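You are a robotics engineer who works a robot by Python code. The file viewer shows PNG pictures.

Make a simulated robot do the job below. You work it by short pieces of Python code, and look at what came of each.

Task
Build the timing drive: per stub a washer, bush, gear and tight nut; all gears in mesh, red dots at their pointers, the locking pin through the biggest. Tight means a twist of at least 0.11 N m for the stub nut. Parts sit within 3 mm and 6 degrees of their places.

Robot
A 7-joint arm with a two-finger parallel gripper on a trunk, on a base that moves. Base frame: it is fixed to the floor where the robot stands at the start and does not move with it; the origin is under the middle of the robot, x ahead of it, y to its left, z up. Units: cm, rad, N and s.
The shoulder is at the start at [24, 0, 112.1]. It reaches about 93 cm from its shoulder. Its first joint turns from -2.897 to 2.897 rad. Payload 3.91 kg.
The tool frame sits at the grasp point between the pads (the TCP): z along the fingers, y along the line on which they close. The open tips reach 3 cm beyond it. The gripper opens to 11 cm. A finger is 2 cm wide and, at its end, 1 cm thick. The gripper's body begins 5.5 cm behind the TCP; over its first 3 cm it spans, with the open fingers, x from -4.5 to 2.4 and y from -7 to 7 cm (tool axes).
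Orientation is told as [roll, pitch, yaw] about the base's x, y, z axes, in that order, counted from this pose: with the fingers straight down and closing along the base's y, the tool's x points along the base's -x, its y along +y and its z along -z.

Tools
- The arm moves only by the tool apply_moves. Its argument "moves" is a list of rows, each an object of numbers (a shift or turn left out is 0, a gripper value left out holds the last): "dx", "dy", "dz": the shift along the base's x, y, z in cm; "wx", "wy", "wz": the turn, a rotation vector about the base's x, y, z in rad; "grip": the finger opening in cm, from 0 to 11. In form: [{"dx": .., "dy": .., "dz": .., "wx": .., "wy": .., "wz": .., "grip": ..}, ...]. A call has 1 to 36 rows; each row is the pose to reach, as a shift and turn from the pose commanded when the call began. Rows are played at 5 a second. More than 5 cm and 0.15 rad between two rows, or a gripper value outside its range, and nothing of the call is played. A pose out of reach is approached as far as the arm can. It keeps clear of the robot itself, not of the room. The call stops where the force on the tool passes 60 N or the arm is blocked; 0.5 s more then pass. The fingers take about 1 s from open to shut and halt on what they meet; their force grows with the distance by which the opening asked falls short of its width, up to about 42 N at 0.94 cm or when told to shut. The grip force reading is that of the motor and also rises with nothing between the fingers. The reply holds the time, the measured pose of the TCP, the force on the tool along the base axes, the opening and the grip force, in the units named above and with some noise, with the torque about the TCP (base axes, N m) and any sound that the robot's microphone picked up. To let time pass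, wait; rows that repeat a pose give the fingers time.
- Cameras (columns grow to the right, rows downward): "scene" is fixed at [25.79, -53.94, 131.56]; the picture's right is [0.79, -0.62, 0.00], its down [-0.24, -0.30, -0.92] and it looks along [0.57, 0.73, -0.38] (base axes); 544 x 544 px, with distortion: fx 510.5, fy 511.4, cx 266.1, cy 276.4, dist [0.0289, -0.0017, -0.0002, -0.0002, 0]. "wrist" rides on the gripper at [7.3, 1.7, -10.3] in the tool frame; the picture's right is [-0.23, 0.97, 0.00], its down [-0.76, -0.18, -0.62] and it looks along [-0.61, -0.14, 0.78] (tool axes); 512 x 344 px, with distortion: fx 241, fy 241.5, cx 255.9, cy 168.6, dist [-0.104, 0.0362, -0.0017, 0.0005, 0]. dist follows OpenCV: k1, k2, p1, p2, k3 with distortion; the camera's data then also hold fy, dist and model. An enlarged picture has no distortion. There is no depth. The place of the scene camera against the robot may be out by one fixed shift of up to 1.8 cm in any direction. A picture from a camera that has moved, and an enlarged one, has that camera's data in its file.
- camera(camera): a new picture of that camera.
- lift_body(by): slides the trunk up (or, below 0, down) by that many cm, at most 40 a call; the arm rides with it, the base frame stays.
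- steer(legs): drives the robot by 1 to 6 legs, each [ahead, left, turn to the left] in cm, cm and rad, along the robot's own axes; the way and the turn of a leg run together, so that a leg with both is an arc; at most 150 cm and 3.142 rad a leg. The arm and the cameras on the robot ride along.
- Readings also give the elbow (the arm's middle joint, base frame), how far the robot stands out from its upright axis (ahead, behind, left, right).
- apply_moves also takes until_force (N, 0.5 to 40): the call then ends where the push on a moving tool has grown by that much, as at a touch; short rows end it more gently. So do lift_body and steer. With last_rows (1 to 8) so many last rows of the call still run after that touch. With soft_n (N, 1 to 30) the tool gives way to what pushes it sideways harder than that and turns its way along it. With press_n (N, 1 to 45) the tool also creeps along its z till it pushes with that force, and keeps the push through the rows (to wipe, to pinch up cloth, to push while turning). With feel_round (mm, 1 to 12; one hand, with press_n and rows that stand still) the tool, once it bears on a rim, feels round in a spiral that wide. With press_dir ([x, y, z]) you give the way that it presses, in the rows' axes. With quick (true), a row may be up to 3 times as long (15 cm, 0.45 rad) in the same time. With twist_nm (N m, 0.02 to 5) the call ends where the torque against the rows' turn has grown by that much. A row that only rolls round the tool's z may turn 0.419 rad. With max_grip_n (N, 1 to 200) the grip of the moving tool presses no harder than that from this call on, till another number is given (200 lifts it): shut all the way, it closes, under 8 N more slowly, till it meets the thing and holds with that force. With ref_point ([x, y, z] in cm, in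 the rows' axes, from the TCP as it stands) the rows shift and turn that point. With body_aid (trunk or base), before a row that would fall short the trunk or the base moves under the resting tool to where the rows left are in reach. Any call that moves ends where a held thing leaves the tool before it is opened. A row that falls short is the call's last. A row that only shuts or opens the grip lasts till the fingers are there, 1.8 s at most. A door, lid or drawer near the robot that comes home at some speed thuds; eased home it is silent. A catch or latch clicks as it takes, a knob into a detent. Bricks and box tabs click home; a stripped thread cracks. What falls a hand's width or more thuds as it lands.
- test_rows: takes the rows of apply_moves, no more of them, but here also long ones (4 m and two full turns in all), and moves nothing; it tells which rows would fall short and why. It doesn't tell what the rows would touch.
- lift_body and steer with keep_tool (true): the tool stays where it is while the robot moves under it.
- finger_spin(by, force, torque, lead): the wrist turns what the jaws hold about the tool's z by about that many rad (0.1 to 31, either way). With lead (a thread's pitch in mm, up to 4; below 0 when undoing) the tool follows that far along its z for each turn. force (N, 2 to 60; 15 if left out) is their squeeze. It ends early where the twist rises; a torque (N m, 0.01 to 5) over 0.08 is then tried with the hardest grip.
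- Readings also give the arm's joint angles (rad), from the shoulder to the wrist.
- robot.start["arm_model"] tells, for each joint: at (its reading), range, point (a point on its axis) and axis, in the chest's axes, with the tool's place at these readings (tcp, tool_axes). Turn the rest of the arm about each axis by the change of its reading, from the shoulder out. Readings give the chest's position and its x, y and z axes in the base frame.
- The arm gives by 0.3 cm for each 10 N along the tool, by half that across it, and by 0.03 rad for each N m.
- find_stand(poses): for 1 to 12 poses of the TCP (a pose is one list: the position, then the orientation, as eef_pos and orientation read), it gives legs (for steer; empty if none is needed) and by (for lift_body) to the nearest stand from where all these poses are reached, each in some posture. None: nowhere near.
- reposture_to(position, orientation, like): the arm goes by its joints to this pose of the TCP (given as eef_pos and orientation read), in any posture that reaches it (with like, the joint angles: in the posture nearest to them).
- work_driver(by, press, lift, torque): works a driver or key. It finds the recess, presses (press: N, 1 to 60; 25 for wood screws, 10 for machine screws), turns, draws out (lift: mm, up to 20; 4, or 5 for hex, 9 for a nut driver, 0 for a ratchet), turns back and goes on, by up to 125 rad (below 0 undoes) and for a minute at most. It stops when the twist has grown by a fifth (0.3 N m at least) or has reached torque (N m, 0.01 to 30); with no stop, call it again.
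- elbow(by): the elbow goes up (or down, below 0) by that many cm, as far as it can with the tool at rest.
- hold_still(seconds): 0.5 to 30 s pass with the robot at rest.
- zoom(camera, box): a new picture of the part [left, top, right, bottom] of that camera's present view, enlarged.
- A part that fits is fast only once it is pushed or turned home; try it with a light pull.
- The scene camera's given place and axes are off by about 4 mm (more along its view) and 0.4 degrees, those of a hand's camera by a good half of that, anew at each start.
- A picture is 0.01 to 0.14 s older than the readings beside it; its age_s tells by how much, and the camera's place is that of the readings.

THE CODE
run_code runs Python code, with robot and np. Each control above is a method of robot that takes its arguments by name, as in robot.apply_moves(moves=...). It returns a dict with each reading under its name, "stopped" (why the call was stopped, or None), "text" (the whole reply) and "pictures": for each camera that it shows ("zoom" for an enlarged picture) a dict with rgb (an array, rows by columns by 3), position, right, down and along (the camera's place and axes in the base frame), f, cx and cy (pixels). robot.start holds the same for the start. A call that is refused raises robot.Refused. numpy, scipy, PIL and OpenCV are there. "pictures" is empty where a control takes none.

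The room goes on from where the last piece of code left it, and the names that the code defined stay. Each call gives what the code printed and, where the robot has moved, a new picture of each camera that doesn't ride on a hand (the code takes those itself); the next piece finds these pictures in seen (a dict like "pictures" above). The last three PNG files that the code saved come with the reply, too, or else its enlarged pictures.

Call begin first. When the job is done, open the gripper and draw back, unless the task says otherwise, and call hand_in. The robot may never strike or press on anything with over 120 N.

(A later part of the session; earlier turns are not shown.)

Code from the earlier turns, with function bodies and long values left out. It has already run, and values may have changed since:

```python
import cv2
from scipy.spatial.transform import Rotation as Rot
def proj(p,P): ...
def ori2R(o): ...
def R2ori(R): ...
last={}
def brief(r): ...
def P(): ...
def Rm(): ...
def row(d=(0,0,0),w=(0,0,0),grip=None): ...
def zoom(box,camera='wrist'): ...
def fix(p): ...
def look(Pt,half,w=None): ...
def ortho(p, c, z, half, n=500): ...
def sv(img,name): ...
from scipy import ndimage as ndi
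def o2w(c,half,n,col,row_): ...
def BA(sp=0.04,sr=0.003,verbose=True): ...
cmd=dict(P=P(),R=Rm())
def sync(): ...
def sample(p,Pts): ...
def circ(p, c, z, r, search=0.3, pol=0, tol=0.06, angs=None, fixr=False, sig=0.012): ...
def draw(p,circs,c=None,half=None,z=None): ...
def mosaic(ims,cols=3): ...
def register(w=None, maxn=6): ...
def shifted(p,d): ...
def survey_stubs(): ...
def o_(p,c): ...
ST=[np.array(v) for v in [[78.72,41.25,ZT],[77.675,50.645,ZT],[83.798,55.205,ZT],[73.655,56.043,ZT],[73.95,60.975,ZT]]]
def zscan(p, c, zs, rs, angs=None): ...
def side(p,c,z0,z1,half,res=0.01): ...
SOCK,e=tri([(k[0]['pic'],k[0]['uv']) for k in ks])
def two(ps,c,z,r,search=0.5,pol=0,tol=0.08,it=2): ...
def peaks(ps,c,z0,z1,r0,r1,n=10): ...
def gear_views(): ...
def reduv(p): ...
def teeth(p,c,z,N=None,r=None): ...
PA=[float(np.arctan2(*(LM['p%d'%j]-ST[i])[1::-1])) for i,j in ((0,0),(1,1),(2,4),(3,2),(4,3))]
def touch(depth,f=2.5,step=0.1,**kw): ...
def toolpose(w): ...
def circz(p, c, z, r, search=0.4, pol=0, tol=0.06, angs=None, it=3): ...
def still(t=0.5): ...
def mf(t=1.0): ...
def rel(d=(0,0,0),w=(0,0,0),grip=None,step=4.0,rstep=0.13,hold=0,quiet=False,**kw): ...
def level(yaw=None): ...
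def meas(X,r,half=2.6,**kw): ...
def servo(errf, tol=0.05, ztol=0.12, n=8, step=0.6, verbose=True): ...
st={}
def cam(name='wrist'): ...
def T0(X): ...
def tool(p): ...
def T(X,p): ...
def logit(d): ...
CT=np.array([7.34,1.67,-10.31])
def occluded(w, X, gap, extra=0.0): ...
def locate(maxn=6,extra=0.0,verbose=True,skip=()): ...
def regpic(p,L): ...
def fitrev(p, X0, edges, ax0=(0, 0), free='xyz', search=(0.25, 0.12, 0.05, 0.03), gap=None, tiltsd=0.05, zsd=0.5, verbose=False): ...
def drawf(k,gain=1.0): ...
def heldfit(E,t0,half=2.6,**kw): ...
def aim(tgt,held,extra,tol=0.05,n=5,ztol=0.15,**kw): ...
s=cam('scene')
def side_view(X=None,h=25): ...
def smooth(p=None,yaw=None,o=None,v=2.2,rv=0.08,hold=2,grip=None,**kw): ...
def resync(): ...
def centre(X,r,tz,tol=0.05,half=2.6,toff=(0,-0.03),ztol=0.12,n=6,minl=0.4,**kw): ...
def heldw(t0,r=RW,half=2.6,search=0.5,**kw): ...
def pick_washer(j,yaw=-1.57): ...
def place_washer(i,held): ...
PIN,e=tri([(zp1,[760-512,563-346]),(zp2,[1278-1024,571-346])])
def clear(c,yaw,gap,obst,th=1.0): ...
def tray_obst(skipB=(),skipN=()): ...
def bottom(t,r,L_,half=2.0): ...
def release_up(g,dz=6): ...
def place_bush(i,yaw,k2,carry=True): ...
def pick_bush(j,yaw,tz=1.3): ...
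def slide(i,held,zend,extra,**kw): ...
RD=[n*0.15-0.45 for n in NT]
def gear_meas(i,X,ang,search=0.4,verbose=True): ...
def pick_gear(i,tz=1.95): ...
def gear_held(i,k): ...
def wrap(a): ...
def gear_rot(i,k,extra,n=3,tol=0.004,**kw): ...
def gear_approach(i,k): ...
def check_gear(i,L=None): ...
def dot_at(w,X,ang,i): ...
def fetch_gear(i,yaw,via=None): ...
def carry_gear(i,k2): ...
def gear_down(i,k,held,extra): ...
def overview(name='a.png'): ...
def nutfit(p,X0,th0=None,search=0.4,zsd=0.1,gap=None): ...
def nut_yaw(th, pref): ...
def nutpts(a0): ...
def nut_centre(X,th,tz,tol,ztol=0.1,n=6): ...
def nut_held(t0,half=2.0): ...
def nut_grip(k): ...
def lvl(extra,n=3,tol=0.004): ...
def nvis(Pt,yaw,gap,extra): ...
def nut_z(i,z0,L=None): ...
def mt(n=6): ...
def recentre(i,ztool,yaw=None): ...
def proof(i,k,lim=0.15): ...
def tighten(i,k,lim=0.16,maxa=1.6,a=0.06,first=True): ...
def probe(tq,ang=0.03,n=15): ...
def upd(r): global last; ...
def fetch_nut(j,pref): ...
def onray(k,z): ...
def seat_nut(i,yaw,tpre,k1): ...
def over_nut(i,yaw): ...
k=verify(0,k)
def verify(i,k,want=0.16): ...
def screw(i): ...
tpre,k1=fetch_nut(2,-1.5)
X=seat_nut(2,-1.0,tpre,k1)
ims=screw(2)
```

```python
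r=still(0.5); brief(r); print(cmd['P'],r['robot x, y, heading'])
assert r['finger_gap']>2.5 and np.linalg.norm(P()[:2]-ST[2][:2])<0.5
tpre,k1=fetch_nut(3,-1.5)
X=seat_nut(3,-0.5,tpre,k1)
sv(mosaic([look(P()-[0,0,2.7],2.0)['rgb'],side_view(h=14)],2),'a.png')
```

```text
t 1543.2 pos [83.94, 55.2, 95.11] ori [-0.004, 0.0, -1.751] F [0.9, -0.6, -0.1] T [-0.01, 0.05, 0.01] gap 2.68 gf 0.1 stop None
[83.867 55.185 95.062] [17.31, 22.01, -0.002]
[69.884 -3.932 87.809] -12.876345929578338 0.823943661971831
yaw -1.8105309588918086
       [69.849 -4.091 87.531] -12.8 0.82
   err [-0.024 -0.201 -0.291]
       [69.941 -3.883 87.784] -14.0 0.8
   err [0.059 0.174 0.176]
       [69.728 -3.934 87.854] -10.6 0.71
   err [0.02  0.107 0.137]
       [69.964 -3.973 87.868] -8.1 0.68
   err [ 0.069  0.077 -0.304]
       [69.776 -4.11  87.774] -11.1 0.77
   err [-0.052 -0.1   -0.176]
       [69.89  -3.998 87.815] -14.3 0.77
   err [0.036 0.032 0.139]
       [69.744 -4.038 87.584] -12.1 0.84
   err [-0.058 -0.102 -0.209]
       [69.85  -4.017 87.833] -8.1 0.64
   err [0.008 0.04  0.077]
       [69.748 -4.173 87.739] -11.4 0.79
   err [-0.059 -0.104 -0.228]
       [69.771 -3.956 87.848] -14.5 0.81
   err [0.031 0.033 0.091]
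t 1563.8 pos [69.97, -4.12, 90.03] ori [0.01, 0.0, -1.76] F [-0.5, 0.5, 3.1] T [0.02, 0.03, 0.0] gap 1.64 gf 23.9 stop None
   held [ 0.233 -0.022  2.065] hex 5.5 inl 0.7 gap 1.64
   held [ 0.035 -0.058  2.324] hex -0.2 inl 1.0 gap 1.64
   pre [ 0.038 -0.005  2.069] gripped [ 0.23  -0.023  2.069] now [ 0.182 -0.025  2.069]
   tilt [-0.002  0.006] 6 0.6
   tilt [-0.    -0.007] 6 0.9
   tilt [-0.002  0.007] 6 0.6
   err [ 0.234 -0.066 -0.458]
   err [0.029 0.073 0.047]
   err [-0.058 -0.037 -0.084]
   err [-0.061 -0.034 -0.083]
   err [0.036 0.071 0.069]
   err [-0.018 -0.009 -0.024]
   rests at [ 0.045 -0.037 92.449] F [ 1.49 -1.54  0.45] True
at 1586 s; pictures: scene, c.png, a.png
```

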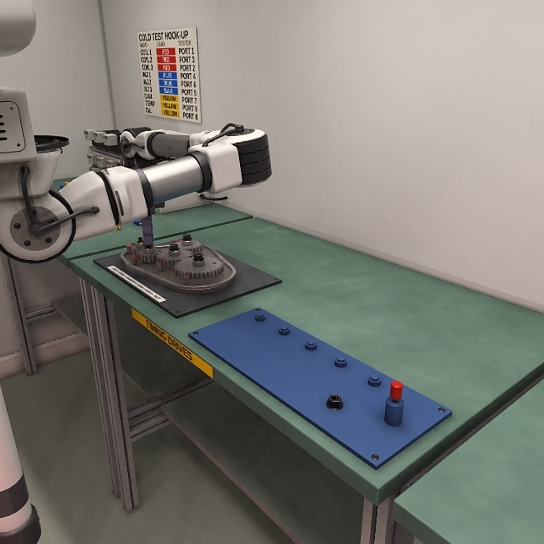

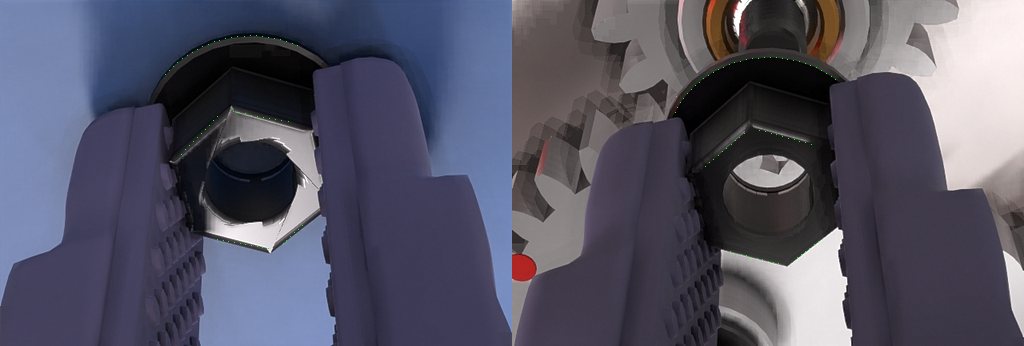

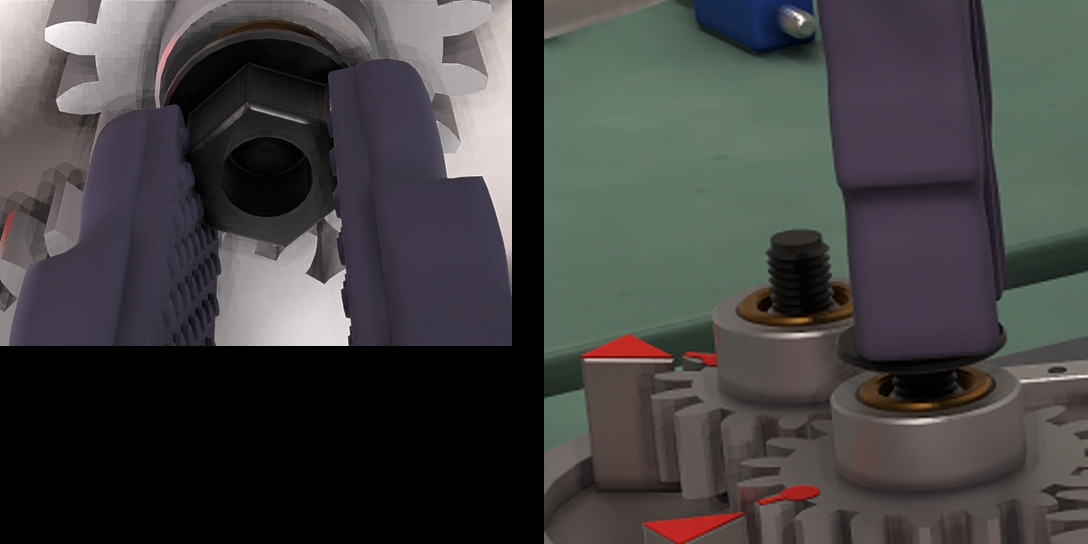

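```python
k=nut_z(3,93.5); print(mf())
rel([0.03,-0.03,0],hold=2); print(mf())
r=rel([0,0,-0.4],step=0.04,until_force=3.5,quiet=True); print(r['stopped'],mf())
L=locate(extra=1.5); k2=nut_z(3,93.45,L); off=(np.r_[ST[3][:2],k2['z']]-L['P'])@L['R']; print('stub axis in tool',off,R2ori(L['R']))
sv(mosaic([drawf(k,2),drawf(k2,2),side_view(np.r_[ST[3][:2],92.3],12)]),'a.png')
```

```text
nut 3 top z 93.55 hex 1.3 inl 0.99 tool z 95.7
[ 2.06 -1.94  0.12]
[ 0.36 -0.24  0.02]
stopped in row 5: the force on the tool changed by as much as was asked; the commanded pose now lies on the row's line, as far along as the tool got [ 0.06 -0.07  0.05]
   loc ['p2', 's7', 'p1', 's6', 's10', 'p4'] shift [-0.103 -0.126  0.081] rot [-0.597 -1.737  0.359] maxres 0.6
   nut 3 top z 93.555 hex 1.2 inl 0.97 tool z 95.7
stub axis in tool [ 0.226 -0.021  2.141] [-0.003 -0.003 -0.502]
at 1591 s; pictures: scene, a.png
```

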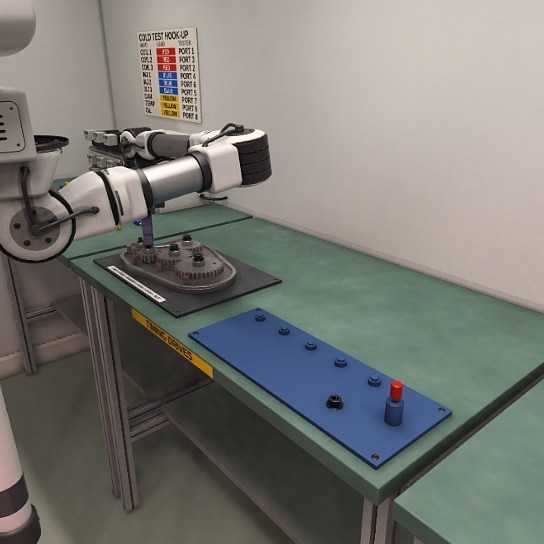

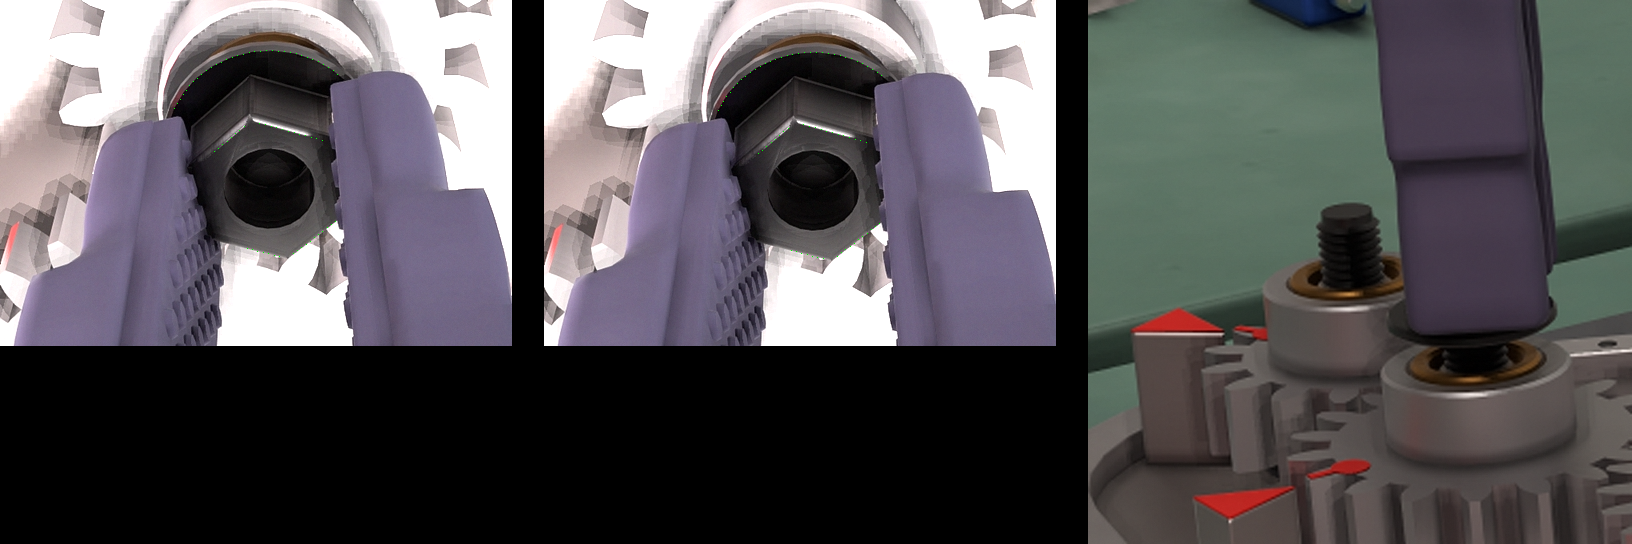

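```python
rel([0,0,-0.06],hold=1); print(mf())
refp=L['R']@(off-np.array([0,-0.025,0])); refp[2]=0
rows=[row([0,0,-0.15*a/(2*np.pi)],[0,0,-a]) for a in np.arange(1,33)*0.098]
r=upd(robot.apply_moves(moves=rows,ref_point=[float(v) for v in refp],twist_nm=0.12)); brief(r); resync(); print(mf())
k=nut_z(3,93.48)
sv(mosaic([drawf(k,2),side_view(np.r_[ST[3][:2],92.3],12)],2),'a.png')
```

```text
[0.34 0.17 2.48]
t 1599.4 pos [73.36, 56.22, 95.64] ori [-0.004, 0.001, 2.639] F [0.5, 2.3, 2.9] T [0.01, -0.03, 0.02] gap 1.64 gf 23.2 stop None
[1.06 1.29 3.5 ]
   nut 3 top z 93.496 hex 1.4 inl 1.0 tool z 95.62
at 1600 s; pictures: scene, a.png
```

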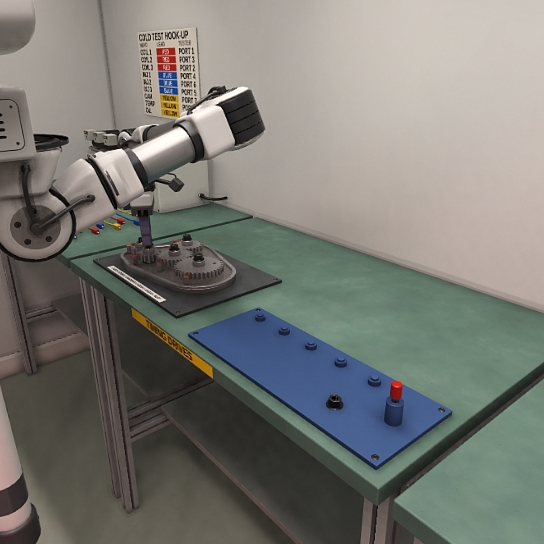

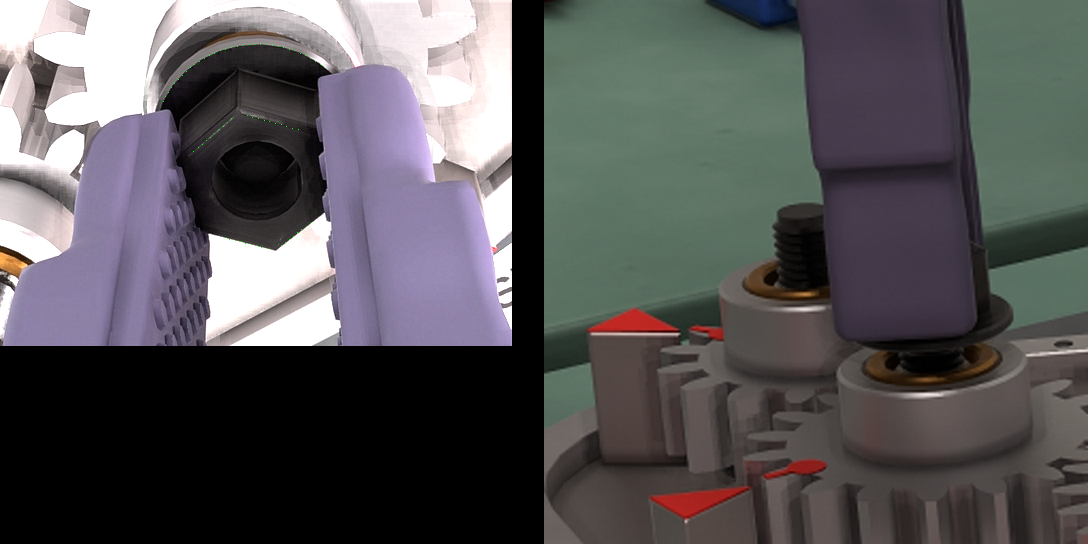

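```python
rel(grip=3.0,hold=4); rel([0,0,0.06],hold=1)
smooth(np.r_[ST[3][:2],cmd['P'][2]],yaw=-2.1); smooth(yaw=-0.5)
k=nut_z(3,93.49); assert abs(k['z']-93.49)<0.1
recentre(3,k['z']+2.17,nut_yaw(k['th'],-0.5))
r=upd(robot.finger_spin(by=9.43,force=15,torque=0.17,lead=1.5)); print('   ',r['stopped']); resync()
k=nut_z(3,93.27); assert k['z']<93.4
recentre(3,k['z']+2.17,nut_yaw(k['th'],R2ori(Rm())[2]))
r=upd(robot.finger_spin(by=25,force=15,torque=0.17,lead=1.5)); print('   ',r['stopped']); resync()
k=nut_z(3,92.96); sv(drawf(k),'c.png'); assert k['z']<93.06
k=verify(3,k); sv(mosaic([drawf(k),side_view(np.r_[ST[3][:2],92.3],14)],2),'a.png')
```

```text
nut 3 top z 93.406 hex 1.5 inl 0.76 tool z 95.65
   err [-0.03   0.025 -0.073]
   >> fingers rolled: 9.425
   >> strokes: 4
    None
   nut 3 top z 93.282 hex -0.1 inl 0.86 tool z 95.46
   err [ 0.051 -0.068  0.012]
   err [-0.008  0.01  -0.034]
   >> fingers rolled: 12.409
   >> strokes: 6
    the twist at the wrist rose to the torque asked for
   nut 3 top z 92.888 hex 21.8 inl 0.84 tool z 95.17
   err [ 0.068 -0.085 -0.168]
   err [0.018 0.106 0.034]
   err [-0.028  0.04   0.037]
   nut 3 extra turn 0.114 torques [0.17, 0.17, 0.2]
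   nut 3 top z 93.022 hex 20.0 inl 0.64 tool z 95.03
at 1719 s; pictures: scene, c.png, a.png
```

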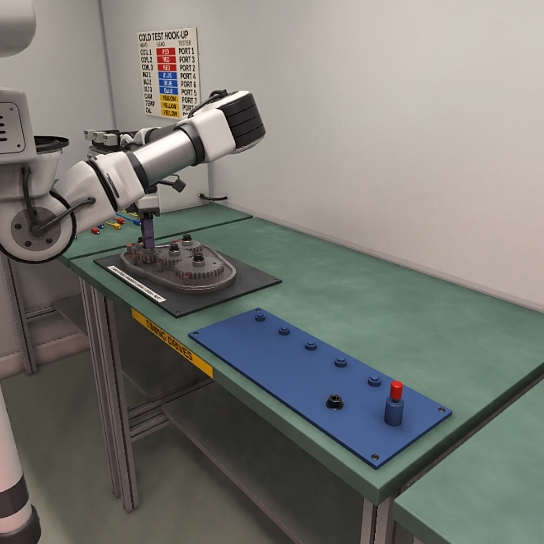

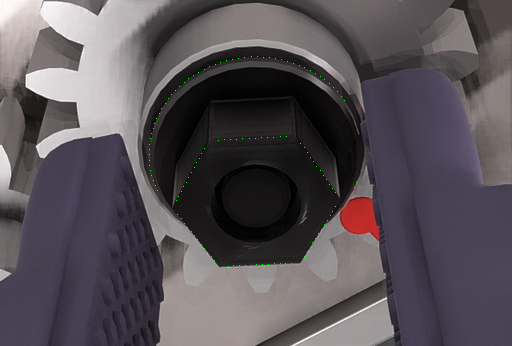

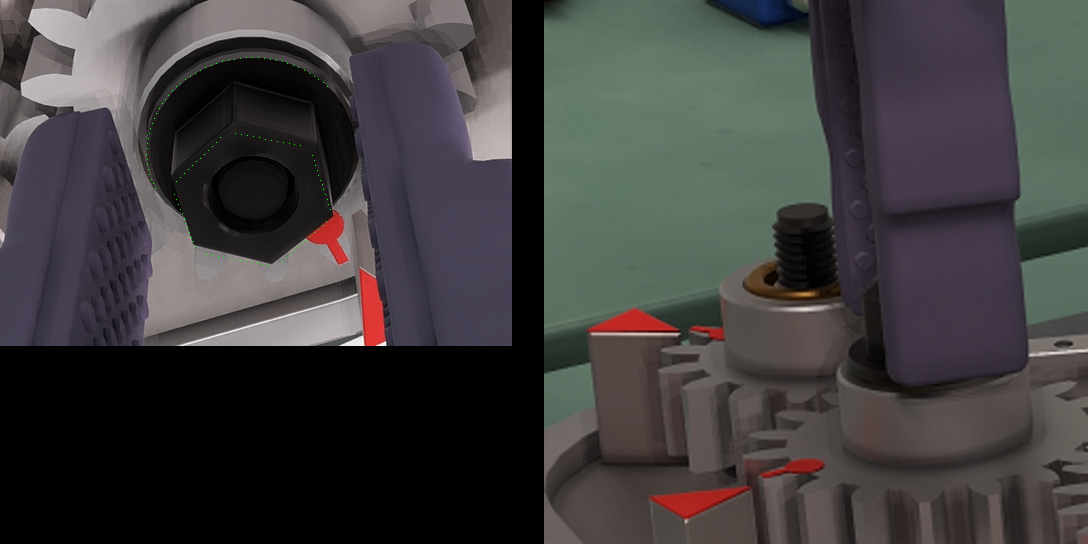

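```python
smooth([cmd['P'][0],cmd['P'][1],99.5],v=1.2); resync()
smooth([73,30,99.5],yaw=-2.2,v=2.5)
tpre,k1=fetch_nut(4,-1.6)
X=seat_nut(4,-0.6,tpre,k1)
L=locate(extra=1.5); k=nut_z(4,93.55,L); off=(np.r_[ST[4][:2],k['z']]-L['P'])@L['R']; print('stub axis in tool',off,R2ori(L['R']))
sv(mosaic([drawf(k,2),side_view(np.r_[ST[4][:2],92.3],12)],2),'a.png')
```

```text
[ 69.719 -11.338  87.887] -1.4998011820518256 0.7746478873239436
yaw -1.6119727955470038
       [ 69.867 -11.351  87.929] 2.4 0.65
   err [ 0.187 -0.16  -0.018]
       [ 69.702 -11.401  87.87 ] 2.5 0.8
   err [-0.009  0.042  0.077]
       [ 69.855 -11.387  87.866] -0.5 0.84
   err [-0.016  0.061 -0.223]
       [ 69.793 -11.41   87.942] -1.8 0.79
   err [-0.022  0.041 -0.06 ]
       [ 69.796 -11.396  88.009] -0.4 0.81
   err [-0.007  0.065  0.085]
       [ 69.797 -11.443  87.97 ] -2.8 0.74
   err [ 0.065 -0.01   0.082]
       [ 69.799 -11.375  87.915] -2.6 0.85
   err [-0.094 -0.067 -0.098]
       [ 69.791 -11.265  87.998] -2.0 0.77
   err [0.054 0.139 0.104]
       [ 69.769 -11.447  87.984] -1.9 0.82
   err [-0.037  0.001 -0.075]
t 1741.6 pos [69.82, -11.55, 90.21] ori [-0.003, 0.002, -1.528] F [-0.7, 1.1, 0.2] T [-0.03, 0.01, 0.02] gap 1.63 gf 28.5 stop None
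   held [ 0.053 -0.026  2.083] hex 1.7 inl 0.94 gap 1.63
   held [0.162 0.012 1.916] hex 0.8 inl 0.83 gap 1.63
   pre [ 0.002 -0.067  2.235] gripped [-0.036 -0.045  2.235] now [-0.024 -0.029  2.235]
   tilt [-0.002  0.001] 6 1.5
   err [ 0.038 -0.013 -0.394]
   err [-0.044  0.046  0.01 ]
   err [ 0.034 -0.013  0.018]
   rests at [-0.016 -0.008 92.276] F [ 0.4   0.41 -0.04] True
   loc ['p3', 's8', 's9', 'p2', 's7', 's10'] shift [ 0.029  0.002 -0.025] rot [-0.459  1.265 -0.399] maxres 1.9
   nut 4 top z 93.549 hex -3.6 inl 1.0 tool z 95.69
stub axis in tool [-0.006 -0.012  2.141] [ 0.002  0.002 -0.598]
at 1760 s; pictures: scene, c.png, a.png
```

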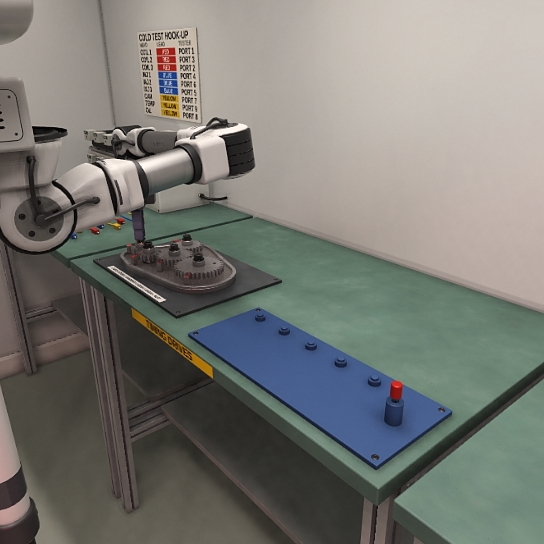

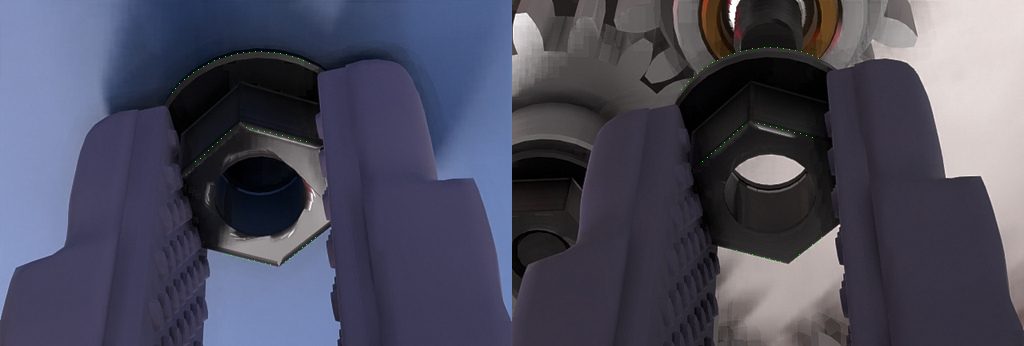

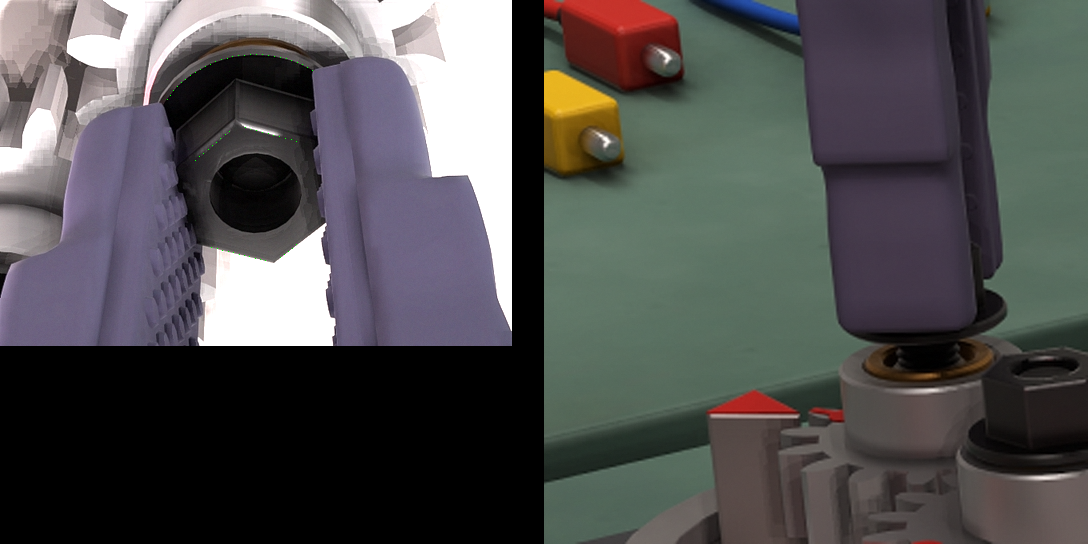

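```python
ims=screw(4); sv(mosaic(ims,2),'b.png')
smooth([cmd['P'][0],cmd['P'][1],100],v=1.2); resync(); y=R2ori(cmd['R'])[2]; y=y if y<1.0 else y-2*np.pi; print(y,last['joint angles'])
smooth([78,53,102],yaw=y/2,v=2)
L=overview('a.png')
```

```text
>> fingers rolled: 12.566
   >> strokes: 5
    None
   nut 4 top z 93.19 hex -4.6 inl 0.91 tool z 95.41
   err [-0.073  0.024 -0.045]
   err [-0.085  0.025 -0.056]
   err [0.062 0.048 0.049]
   err [0.06  0.047 0.044]
   err [-0.046 -0.067  0.029]
   >> fingers rolled: 12.654
   >> strokes: 7
    the twist at the wrist rose to the torque asked for
   nut 4 top z 92.96 hex -8.9 inl 0.87 tool z 95.07
   err [ 0.049 -0.011  0.064]
   err [ 0.028 -0.006 -0.054]
   nut 4 extra turn 0.115 torques [0.09, 0.22, 0.24]
   nut 4 top z 92.953 hex -14.3 inl 0.83 tool z 95.17
-3.9396645203572707 [0.005, 1.946, -1.707, 1.752, -1.218, 1.374, 2.484]
   loc ['p1', 'p3', 's6', 's5', 's10', 'p0'] shift [0.006 0.036 0.036] rot [0.941 0.373 1.357] maxres 0.5
   gear 0 dot off by deg -1.25 r 0.108
   gear 1 dot off by deg 1.05 r -0.014
   gear 2 dot off by deg -3.11 r 0.084
   gear 3 dot off by deg -2.64 r 0.066
   no dot 4
at 1900 s; pictures: scene, b.png, a.png
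```

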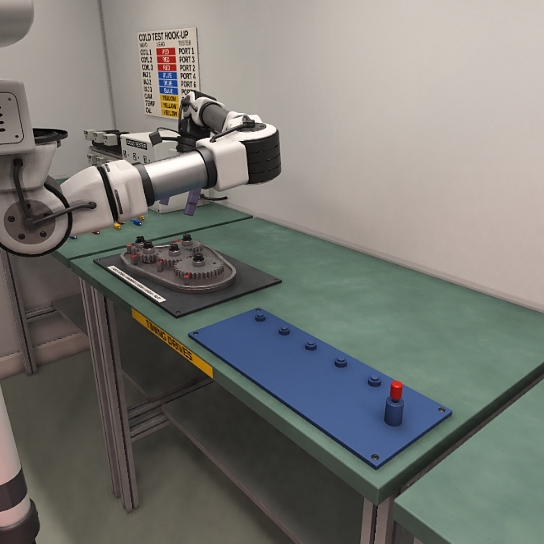

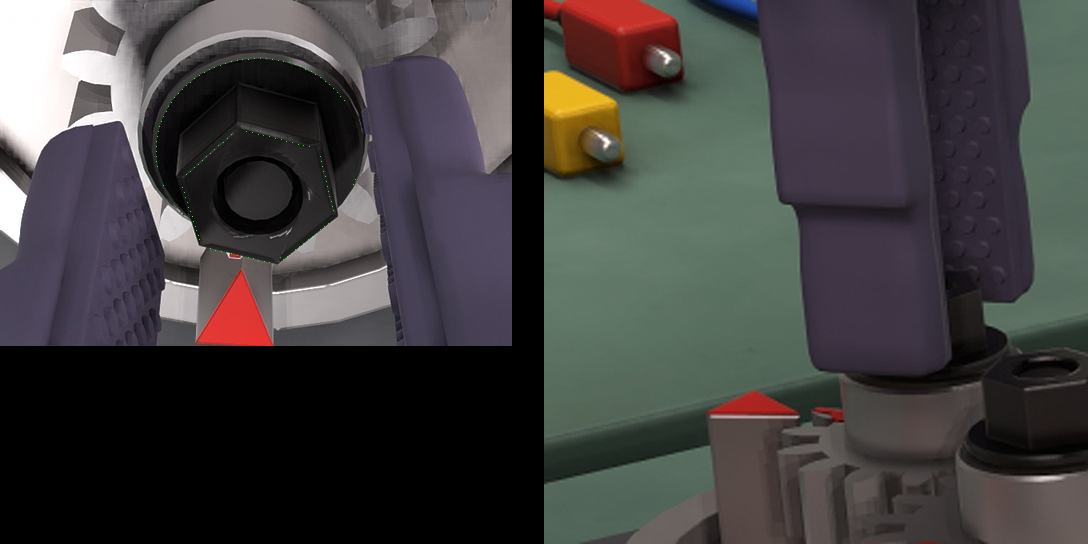

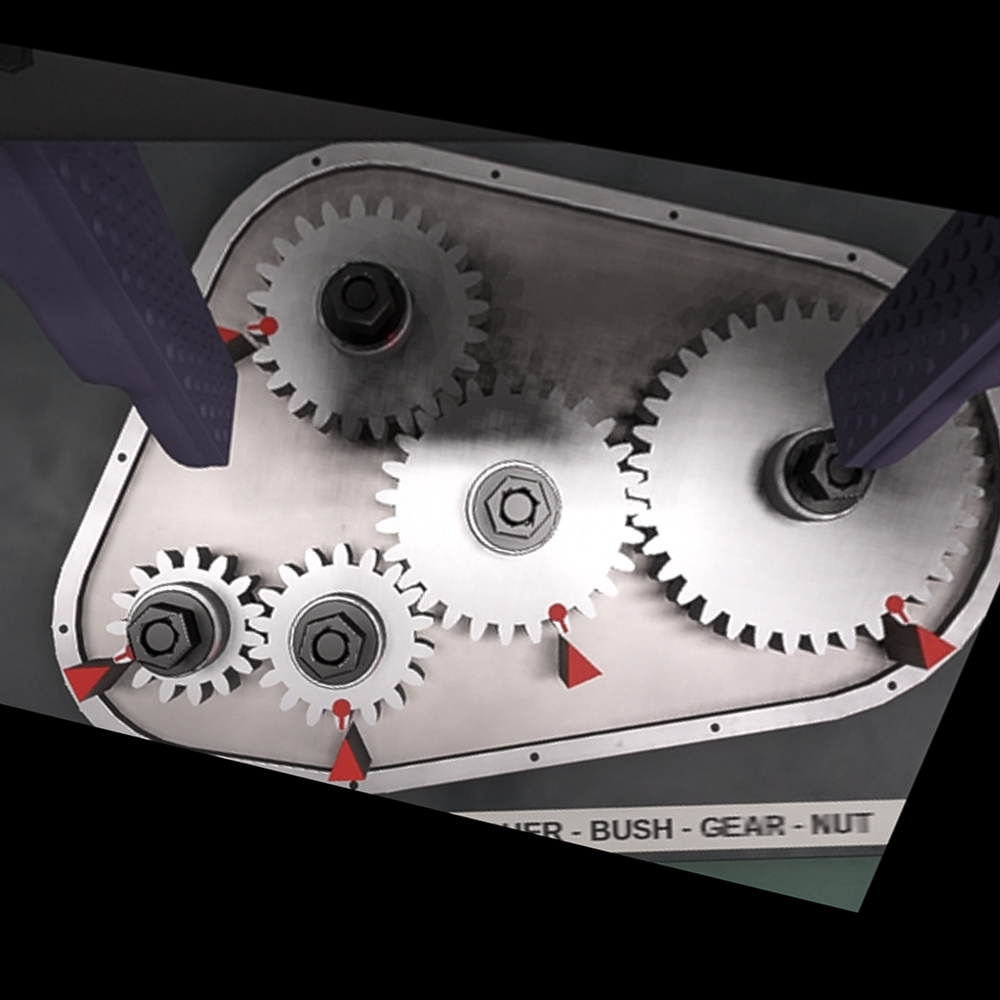

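```python
def cam_over(xy,z=99.5,yaw=0.0):
    R=Rot.from_rotvec([0,0,yaw]).as_matrix()@ori2R([0,0.35,0]); o=R@CT
    smooth([xy[0]-o[0],xy[1]-o[1],z],o=R2ori(R),grip=11,v=1.8)
def dot_above(i):
    D0=ST[i][:2]+RD[i]*np.array([np.cos(PA[i]),np.sin(PA[i])]); 
    cam_over(D0+1.0*np.array([np.cos(PA[i]),np.sin(PA[i])])*(i==4),101)
    L=locate(verbose=False); z=regpic(look(np.r_[D0,90.28],1.9,L['w']),L)
    half=1.2; n=240; im=ortho(z,D0,90.28,half,n).astype(float); red=(im[...,0]-0.5*(im[...,1]+im[...,2]))/(im[...,0]+10); m=(red>0.42)&(im[...,0]>50)
    m=ndi.binary_opening(m,structure=np.hypot(*np.mgrid[-16:17,-16:17])<=16); lab,k=ndi.label(m)
    c=[ndi.center_of_mass(lab==j)+((lab==j).sum()*1e-4,) for j in range(1,k+1)]; cy,cx,ar=min(c,key=lambda q:np.hypot(q[0]-120,q[1]-120))
    v=o2w(D0,half,n,cx,cy)-ST[i][:2]; e=np.degrees(wrap(np.arctan2(v[1],v[0])-PA[i])); print('gear',i,'dot off deg',round(e,2),'dr',round(np.linalg.norm(v)-RD[i],3),'area',round(ar,2),'landmarks',L['n'])
    return ortho(z,D0,90.28,1.8,340)
def hole_above():
    cam_over(SOCK[:2],99.5); L=locate(verbose=False); z=regpic(look(np.r_[SOCK[:2],90.26],1.6,L['w']),L)
    k=circ(z,SOCK,90.26,0.425,search=0.25,pol=1,tol=0.04); v=(k['c']-ST[0])[:2]
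    print('hole',k['c'],round(k['r'],3),k['inl'],'minus socket',(k['c']-SOCK)[:2],'deg',round(np.degrees(wrap(np.arctan2(v[1],v[0])-np.arctan2(*(SOCK-ST[0])[1::-1]))),2),L['n'])
    return k,np.clip(ortho(z,SOCK,90.26,0.9,340).astype(float)*1.6,0,255).astype(np.uint8)
kh,imh=hole_above()
ims=[imh]+[dot_above(i) for i in (0,1,2,3,4)]
sv(mosaic(ims),'a.png')
```

```text
hole [81.987 39.781 90.26 ] 0.426 1.0 minus socket [-0.102 -0.084] deg -1.91 3
gear 0 dot off deg -2.43 dr 0.006 area 0.27 landmarks 4
gear 1 dot off deg 0.72 dr -0.046 area 0.27 landmarks 6
gear 2 dot off deg -1.67 dr 0.036 area 0.27 landmarks 6
gear 3 dot off deg -1.99 dr 0.017 area 0.27 landmarks 6
gear 4 dot off deg -2.86 dr 0.007 area 0.27 landmarks 6
at 1912 s; pictures: scene, a.png
```

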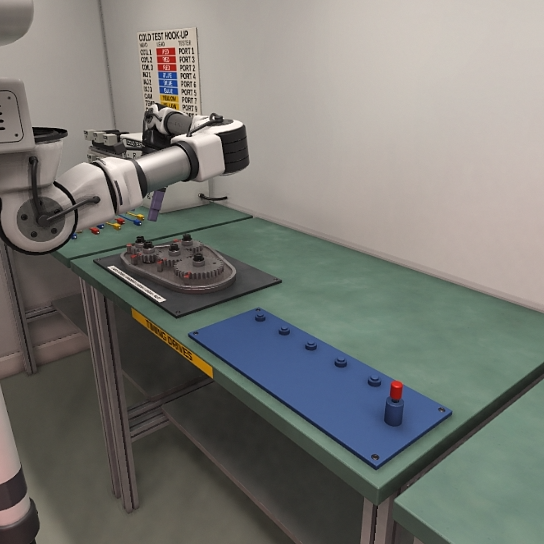

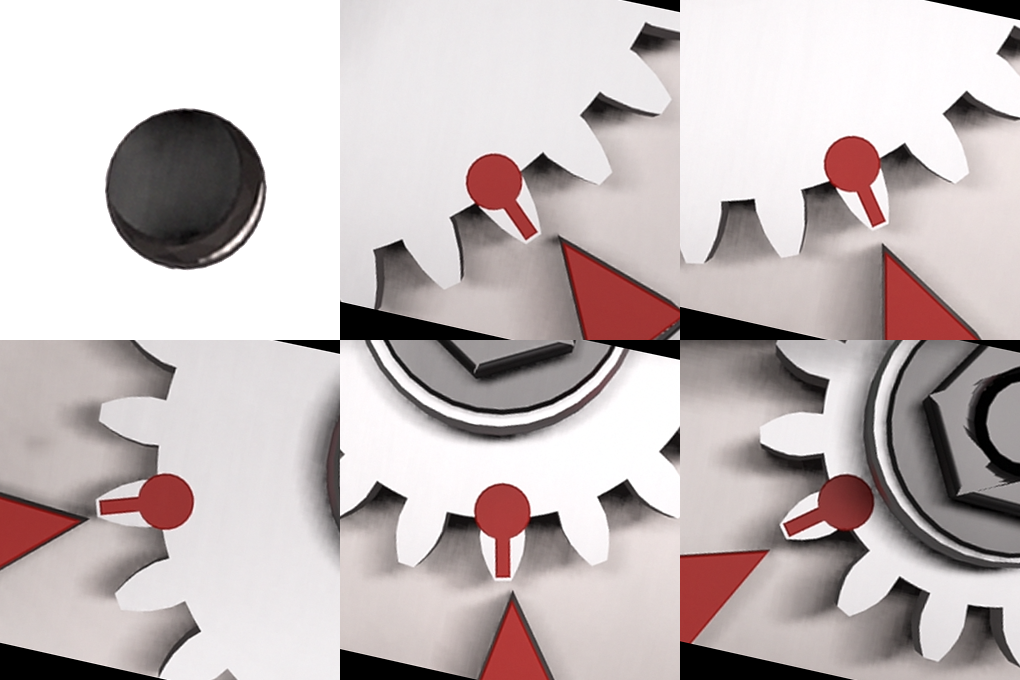

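```python
def turn_gear(i,deg,yaw):
    smooth([ST[i][0],ST[i][1],99.5],o=[0,0,yaw],grip=3.8,v=1.8); smooth([ST[i][0],ST[i][1],96.8],v=1.0); lvl(1.6)
    aim(np.r_[ST[i][:2],93.8],np.array([0,-0.03,3.0]),1.6,tol=0.08)
    r=rel([0,0,-3.2],step=0.3,until_force=3); assert not r['stopped']
    aim(np.r_[ST[i][:2],90.55],np.array([0,-0.03,3.0]),1.6,tol=0.04,ztol=0.08)
    t0=mt(4); rel(grip=0,hold=6,max_grip_n=12); print('   gripped',last['finger_gap'],last['gripper_force'],mt(3)-t0)
    def ang():
        L=locate(extra=1.6,verbose=False); D,zd=dot_at(L['w'],np.r_[ST[i][:2],91.47],PA[i],i)
        if D is None: return None
        Dm=L['f'](D); c=L['f'](L['w']['position']); Dm=c+(Dm-c)*(90.28-c[2])/(Dm[2]-c[2]); v=(Dm-ST[i])[:2]; return np.degrees(wrap(np.arctan2(v[1],v[0])-PA[i]))
    a0=ang(); r=rel(w=[0,0,np.radians(deg)],rstep=0.004,twist_nm=0.12,hold=1); print('   Tz',r['ft_torque'],r['stopped']); a1=ang(); print('   dot before/after',a0,a1)
    rel(grip=3.8,hold=4); smooth([cmd['P'][0],cmd['P'][1],99.5],v=1.0); resync()
turn_gear(0,2.1,-0.2)
kh,imh=hole_above(); sv(mosaic([imh,dot_above(0)],2),'a.png')
```

```text
tilt [ 0.001 -0.005] 5 0.5
   tilt [-0.006  0.001] 5 0.3
   tilt [0.006 0.003] 5 0.5
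   err [-0.049 -0.012  0.031]
   err [-0.034 -0.018  0.017]
   gripped 2.88 11.2 [-0.016 -0.017  0.022  0.058 -0.511 -0.088]
   Tz [-0.05, -0.03, -0.07] None
   dot before/after -1.6832151590938513 0.027394863249815313
hole [82.038 39.9   90.26 ] 0.425 1.0 minus socket [-0.051  0.035] deg 0.19 3
gear 0 dot off deg -0.8 dr -0.012 area 0.27 landmarks 4
at 1936 s; pictures: scene, a.png
```

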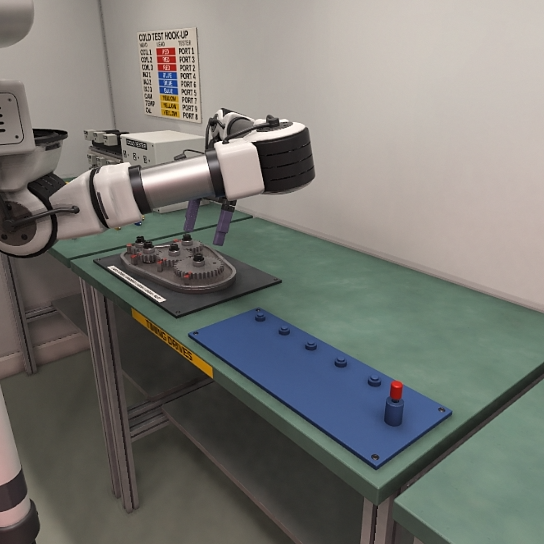

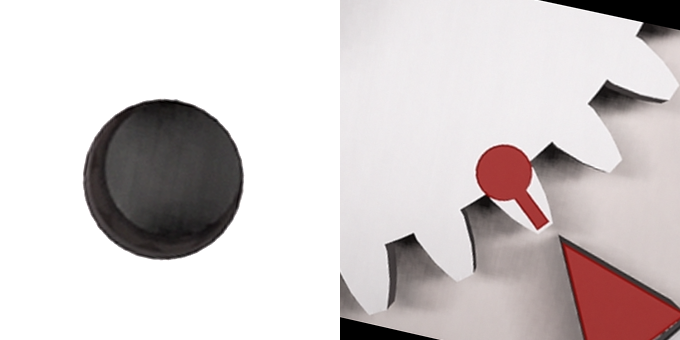

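```python
print([(round(float(y),1),len(nvis(np.r_[SOCK[:2],97.5],y,1.55,1.0)),len(nvis(np.r_[SOCK[:2],94.5],y,1.55,1.0))) for y in np.arange(-3.8,0.5,0.3)])
smooth([78,20,102],o=[0,0,-1.0],grip=3.2,v=2.5); smooth([PIN[0],PIN[1],102],yaw=-1.57,v=2.5); smooth([PIN[0],PIN[1],97.3],v=1.2); print(last['joint angles'])
zq1=look(PIN-[0,0,1.2],2.6)
smooth([PIN[0],PIN[1]+5,96.8],v=1.2); zq2=look(PIN-[0,0,1.2],2.6)
smooth([PIN[0],PIN[1]-5,99],v=1.2); zq3=look(PIN-[0,0,1.2],2.6)
X,ks=two([zq1,zq2,zq3],PIN,92.65,0.62,search=0.4,tol=0.1); peaks([zq1,zq2,zq3],X,89.5,93.3,0.3,1.5,14)
sv(mosaic([draw(z,[k]) for z,k in zip([zq1,zq2,zq3],ks)]+[side(zq2,X,89.6,93.06,2.2),side_view(X-[0,0,2],22)[100:446,:512]]),'a.png')
```

```text
[(-3.8, 6, 6), (-3.5, 8, 5), (-3.2, 7, 5), (-2.9, 9, 3), (-2.6, 8, 6), (-2.3, 6, 4), (-2.0, 5, 5), (-1.7, 6, 6), (-1.4, 5, 5), (-1.1, 4, 4), (-0.8, 4, 4), (-0.5, 3, 4), (-0.2, 3, 2), (0.1, 3, 2), (0.4, 2, 0)]
[1.756, 1.717, -1.592, 1.709, -1.428, 1.532, -1.63]
[ 73.541 -19.001  92.92 ] [0.15, 0.08, 0.07] [np.float64(0.602), np.float64(0.607), np.float64(0.603)] [0.77, 0.65, 1.0]
[(92.94, 0.65, 0.77), (92.78, 0.74, 0.74), (93.0, 0.72, 0.68), (92.72, 0.85, 0.61), (90.48, 0.55, 0.49), (91.08, 0.87, 0.49), (92.4, 0.56, 0.48), (91.14, 0.92, 0.48), (92.62, 0.95, 0.48), (90.86, 0.73, 0.47), (89.88, 0.34, 0.47), (89.8, 0.3, 0.46), (90.02, 0.43, 0.46), (90.1, 0.46, 0.46)]
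at 1949 s; pictures: scene, a.png
```

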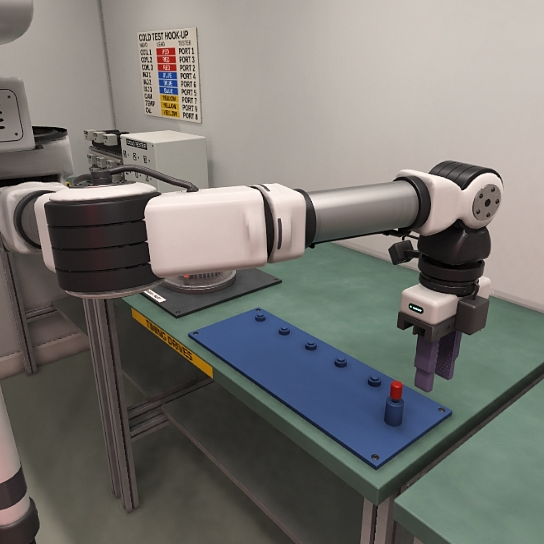

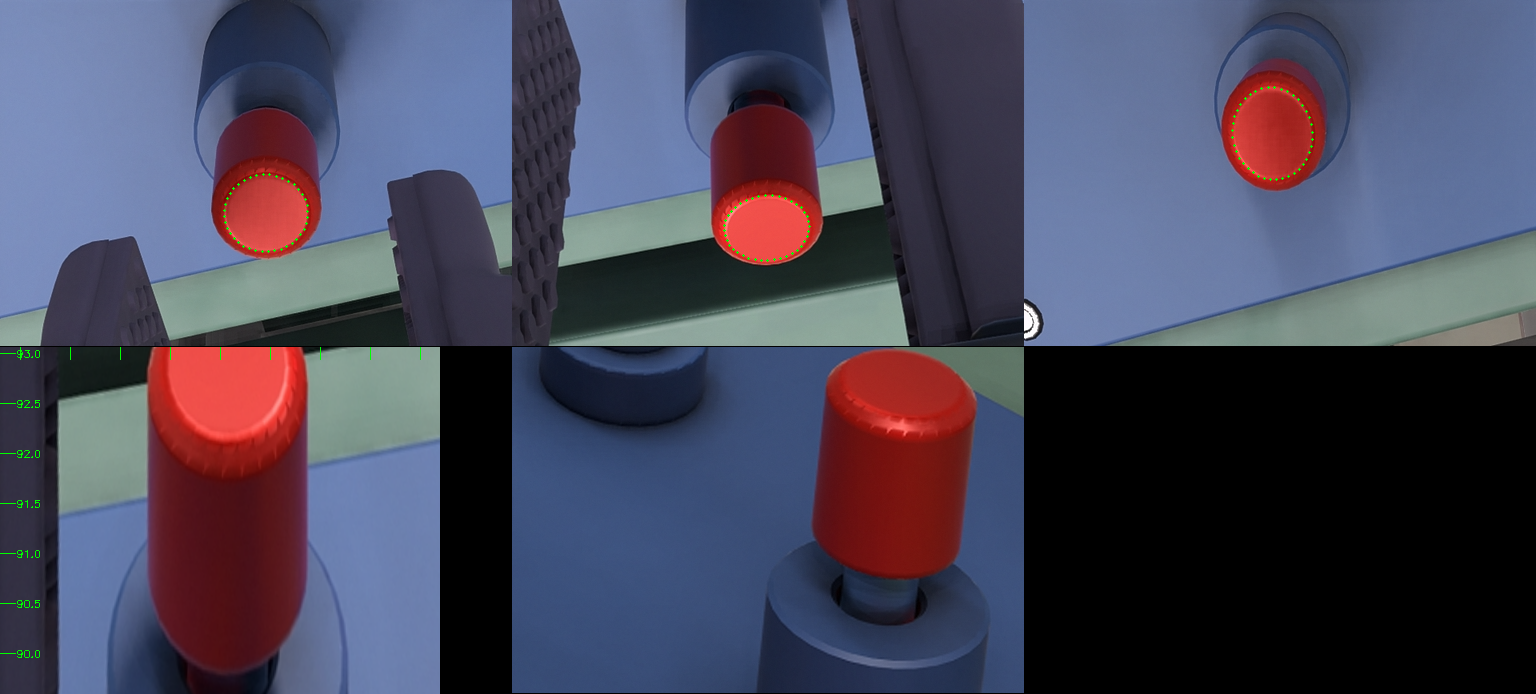

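```python
PIN=np.array([73.54,-19.05,92.8])
smooth([PIN[0],PIN[1],97.0],v=1.2)
def pin_centre(tz,tol,ztol,n=5):
    def f():
        z=look(PIN-[0,0,0.5],2.0); k=circ(z,PIN,92.8,0.605,search=0.35,tol=0.06,pol=-1); st['k']=k; print('      ',k['c'],round(k['r'],3),round(k['inl'],2)); assert k['inl']>0.4
        return Rm()@(T(k['c'],z)-np.array([0,-0.03,tz]))
    servo(f,tol,ztol,n=n)
pin_centre(4.0,0.1,0.3)
r=rel([0,0,-2.6],step=0.35,until_force=3); assert not r['stopped']
pin_centre(1.35,0.06,0.15)
r=rel(grip=0,hold=5,max_grip_n=25); brief(r); print(mf())
r=rel([0,0,5.2],step=0.2,until_force=6); brief(r); assert not r['stopped']
smooth([cmd['P'][0],cmd['P'][1],101.5],v=1.0)
sv(mosaic([look(P()-[0,0,4.2],3.2)['rgb'],side_view(P()-[0,0,4],55)],2),'a.png')
```

```text
[ 73.572 -19.082  92.8  ] 0.607 1.0
   err [-0.065  0.068 -0.366]
       [ 73.576 -19.009  92.8  ] 0.604 1.0
   err [-0.023  0.063  0.112]
       [ 73.532 -19.023  92.8  ] 0.608 0.93
   err [-0.072  0.018  0.019]
       [ 73.556 -19.176  92.8  ] 0.61 0.96
   err [ 0.005 -0.068 -0.012]
       [ 73.604 -19.099  92.8  ] 0.605 0.95
   err [0.002 0.045 0.069]
t 1956.6 pos [73.49, -19.21, 94.08] ori [-0.003, 0.0, -1.573] F [0.3, -0.3, 0.9] T [0.01, -0.02, 0.0] gap 1.48 gf 24.2 stop None
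[-0.01 -0.12  0.09]
t 1963.1 pos [73.61, -19.11, 99.3] ori [-0.003, 0.0, -1.573] F [0.4, 0.8, -0.1] T [-0.03, 0.03, 0.05] gap 1.47 gf 24.1 stop None
at 1964 s; pictures: scene, a.png
```

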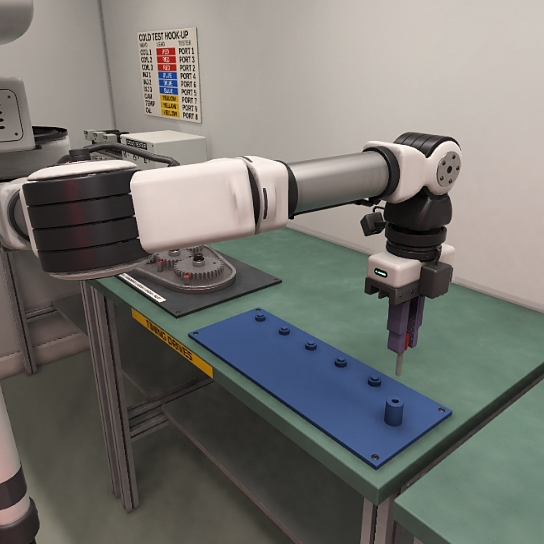

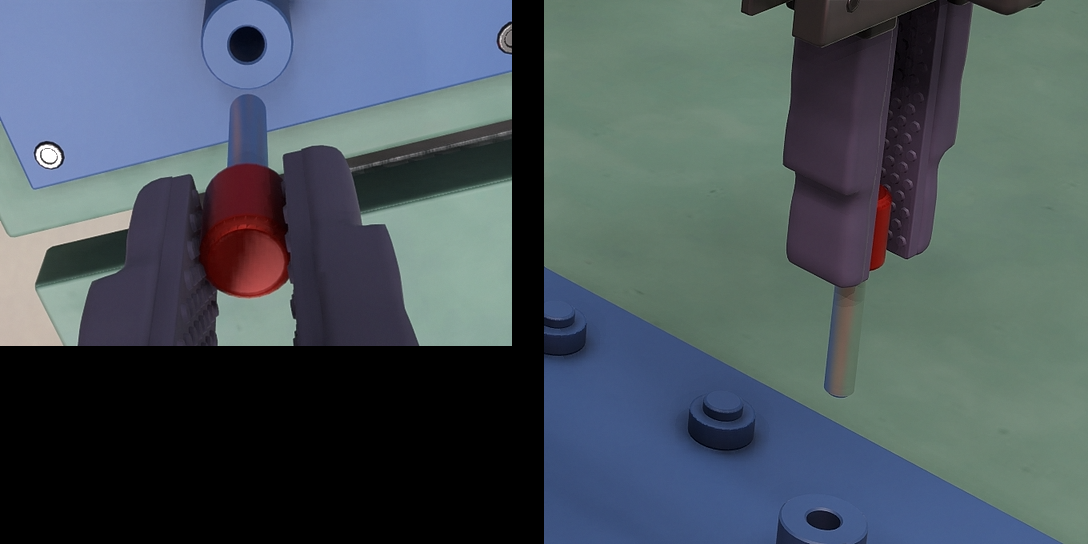

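```python
def pinview():
    X=P()-[0,0,4.8]; u=proj(s,X); return zoom([u[0]-45,u[1]-45,u[0]+45,u[1]+45],'scene')
smooth([PIN[0],PIN[1],101.5],yaw=-0.94,v=1.0); pA=pinview(); wA=fix(cam()); TA=tool(wA)
smooth(yaw=-2.5); smooth(yaw=-0.94-np.pi); pB=pinview(); wB=fix(cam()); TB=tool(wB)
def shaft(p,Tl):
    # centre line of the shaft, sampled on the upright plane through the TCP facing the camera
    v=Tl[0][:2]-p['position'][:2]; v/=np.linalg.norm(v); t=np.array([v[1],-v[0],0]); zz=np.arange(1.5,8.5,0.02); ss=np.arange(-2,2,0.01)
    Q=Tl[0]-zz[:,None,None]*np.array([0,0,1.])+ss[None,:,None]*t
    return np.nan_to_num(sample(p,Q)).astype(np.uint8)
iA,iB=shaft(pA,TA),shaft(pB,TB)
for im in (iA,iB):
    g=np.log(im.astype(float)+10); out=[]
    for z0 in (2.2,2.8,5.2,5.8,6.4,6.9):
        j=int((z0-1.5)/0.02); d=np.sqrt((ndi.gaussian_filter1d(g[j-8:j+8].mean(0),1.5,axis=0,order=1)**2).sum(1)); wd=80 if z0>4 else 200
        sc=[(min(d[a],d[a+w_]),a,w_) for w_ in range(int(wd*0.88),int(wd*1.1)) for a in range(3,396-w_)]; _,a,w_=max(sc); out.append((z0,round((a+w_/2)/100-2,3),w_))
    print(out)
kt=bottom([0,-0.03,1.35],0.39,5.95,half=1.5)
sv(mosaic([cv2.resize(iA,(400,700)),cv2.resize(iB,(400,700)),draw(kt['pic'],[kt])]),'a.png')
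```

```text
[(2.2, 0.92, 176), (2.8, 1.06, 176), (5.2, 0.95, 70), (5.8, 0.93, 76), (6.4, 0.93, 76), (6.9, 0.935, 75)]
[(2.2, 1.03, 176), (2.8, 0.86, 176), (5.2, 1.21, 76), (5.8, 1.21, 76), (6.4, 1.21, 76), (6.9, 1.21, 76)]
   bottom [ 0.098 -0.018  7.3  ] 0.93
at 1975 s; pictures: scene, a.png
```

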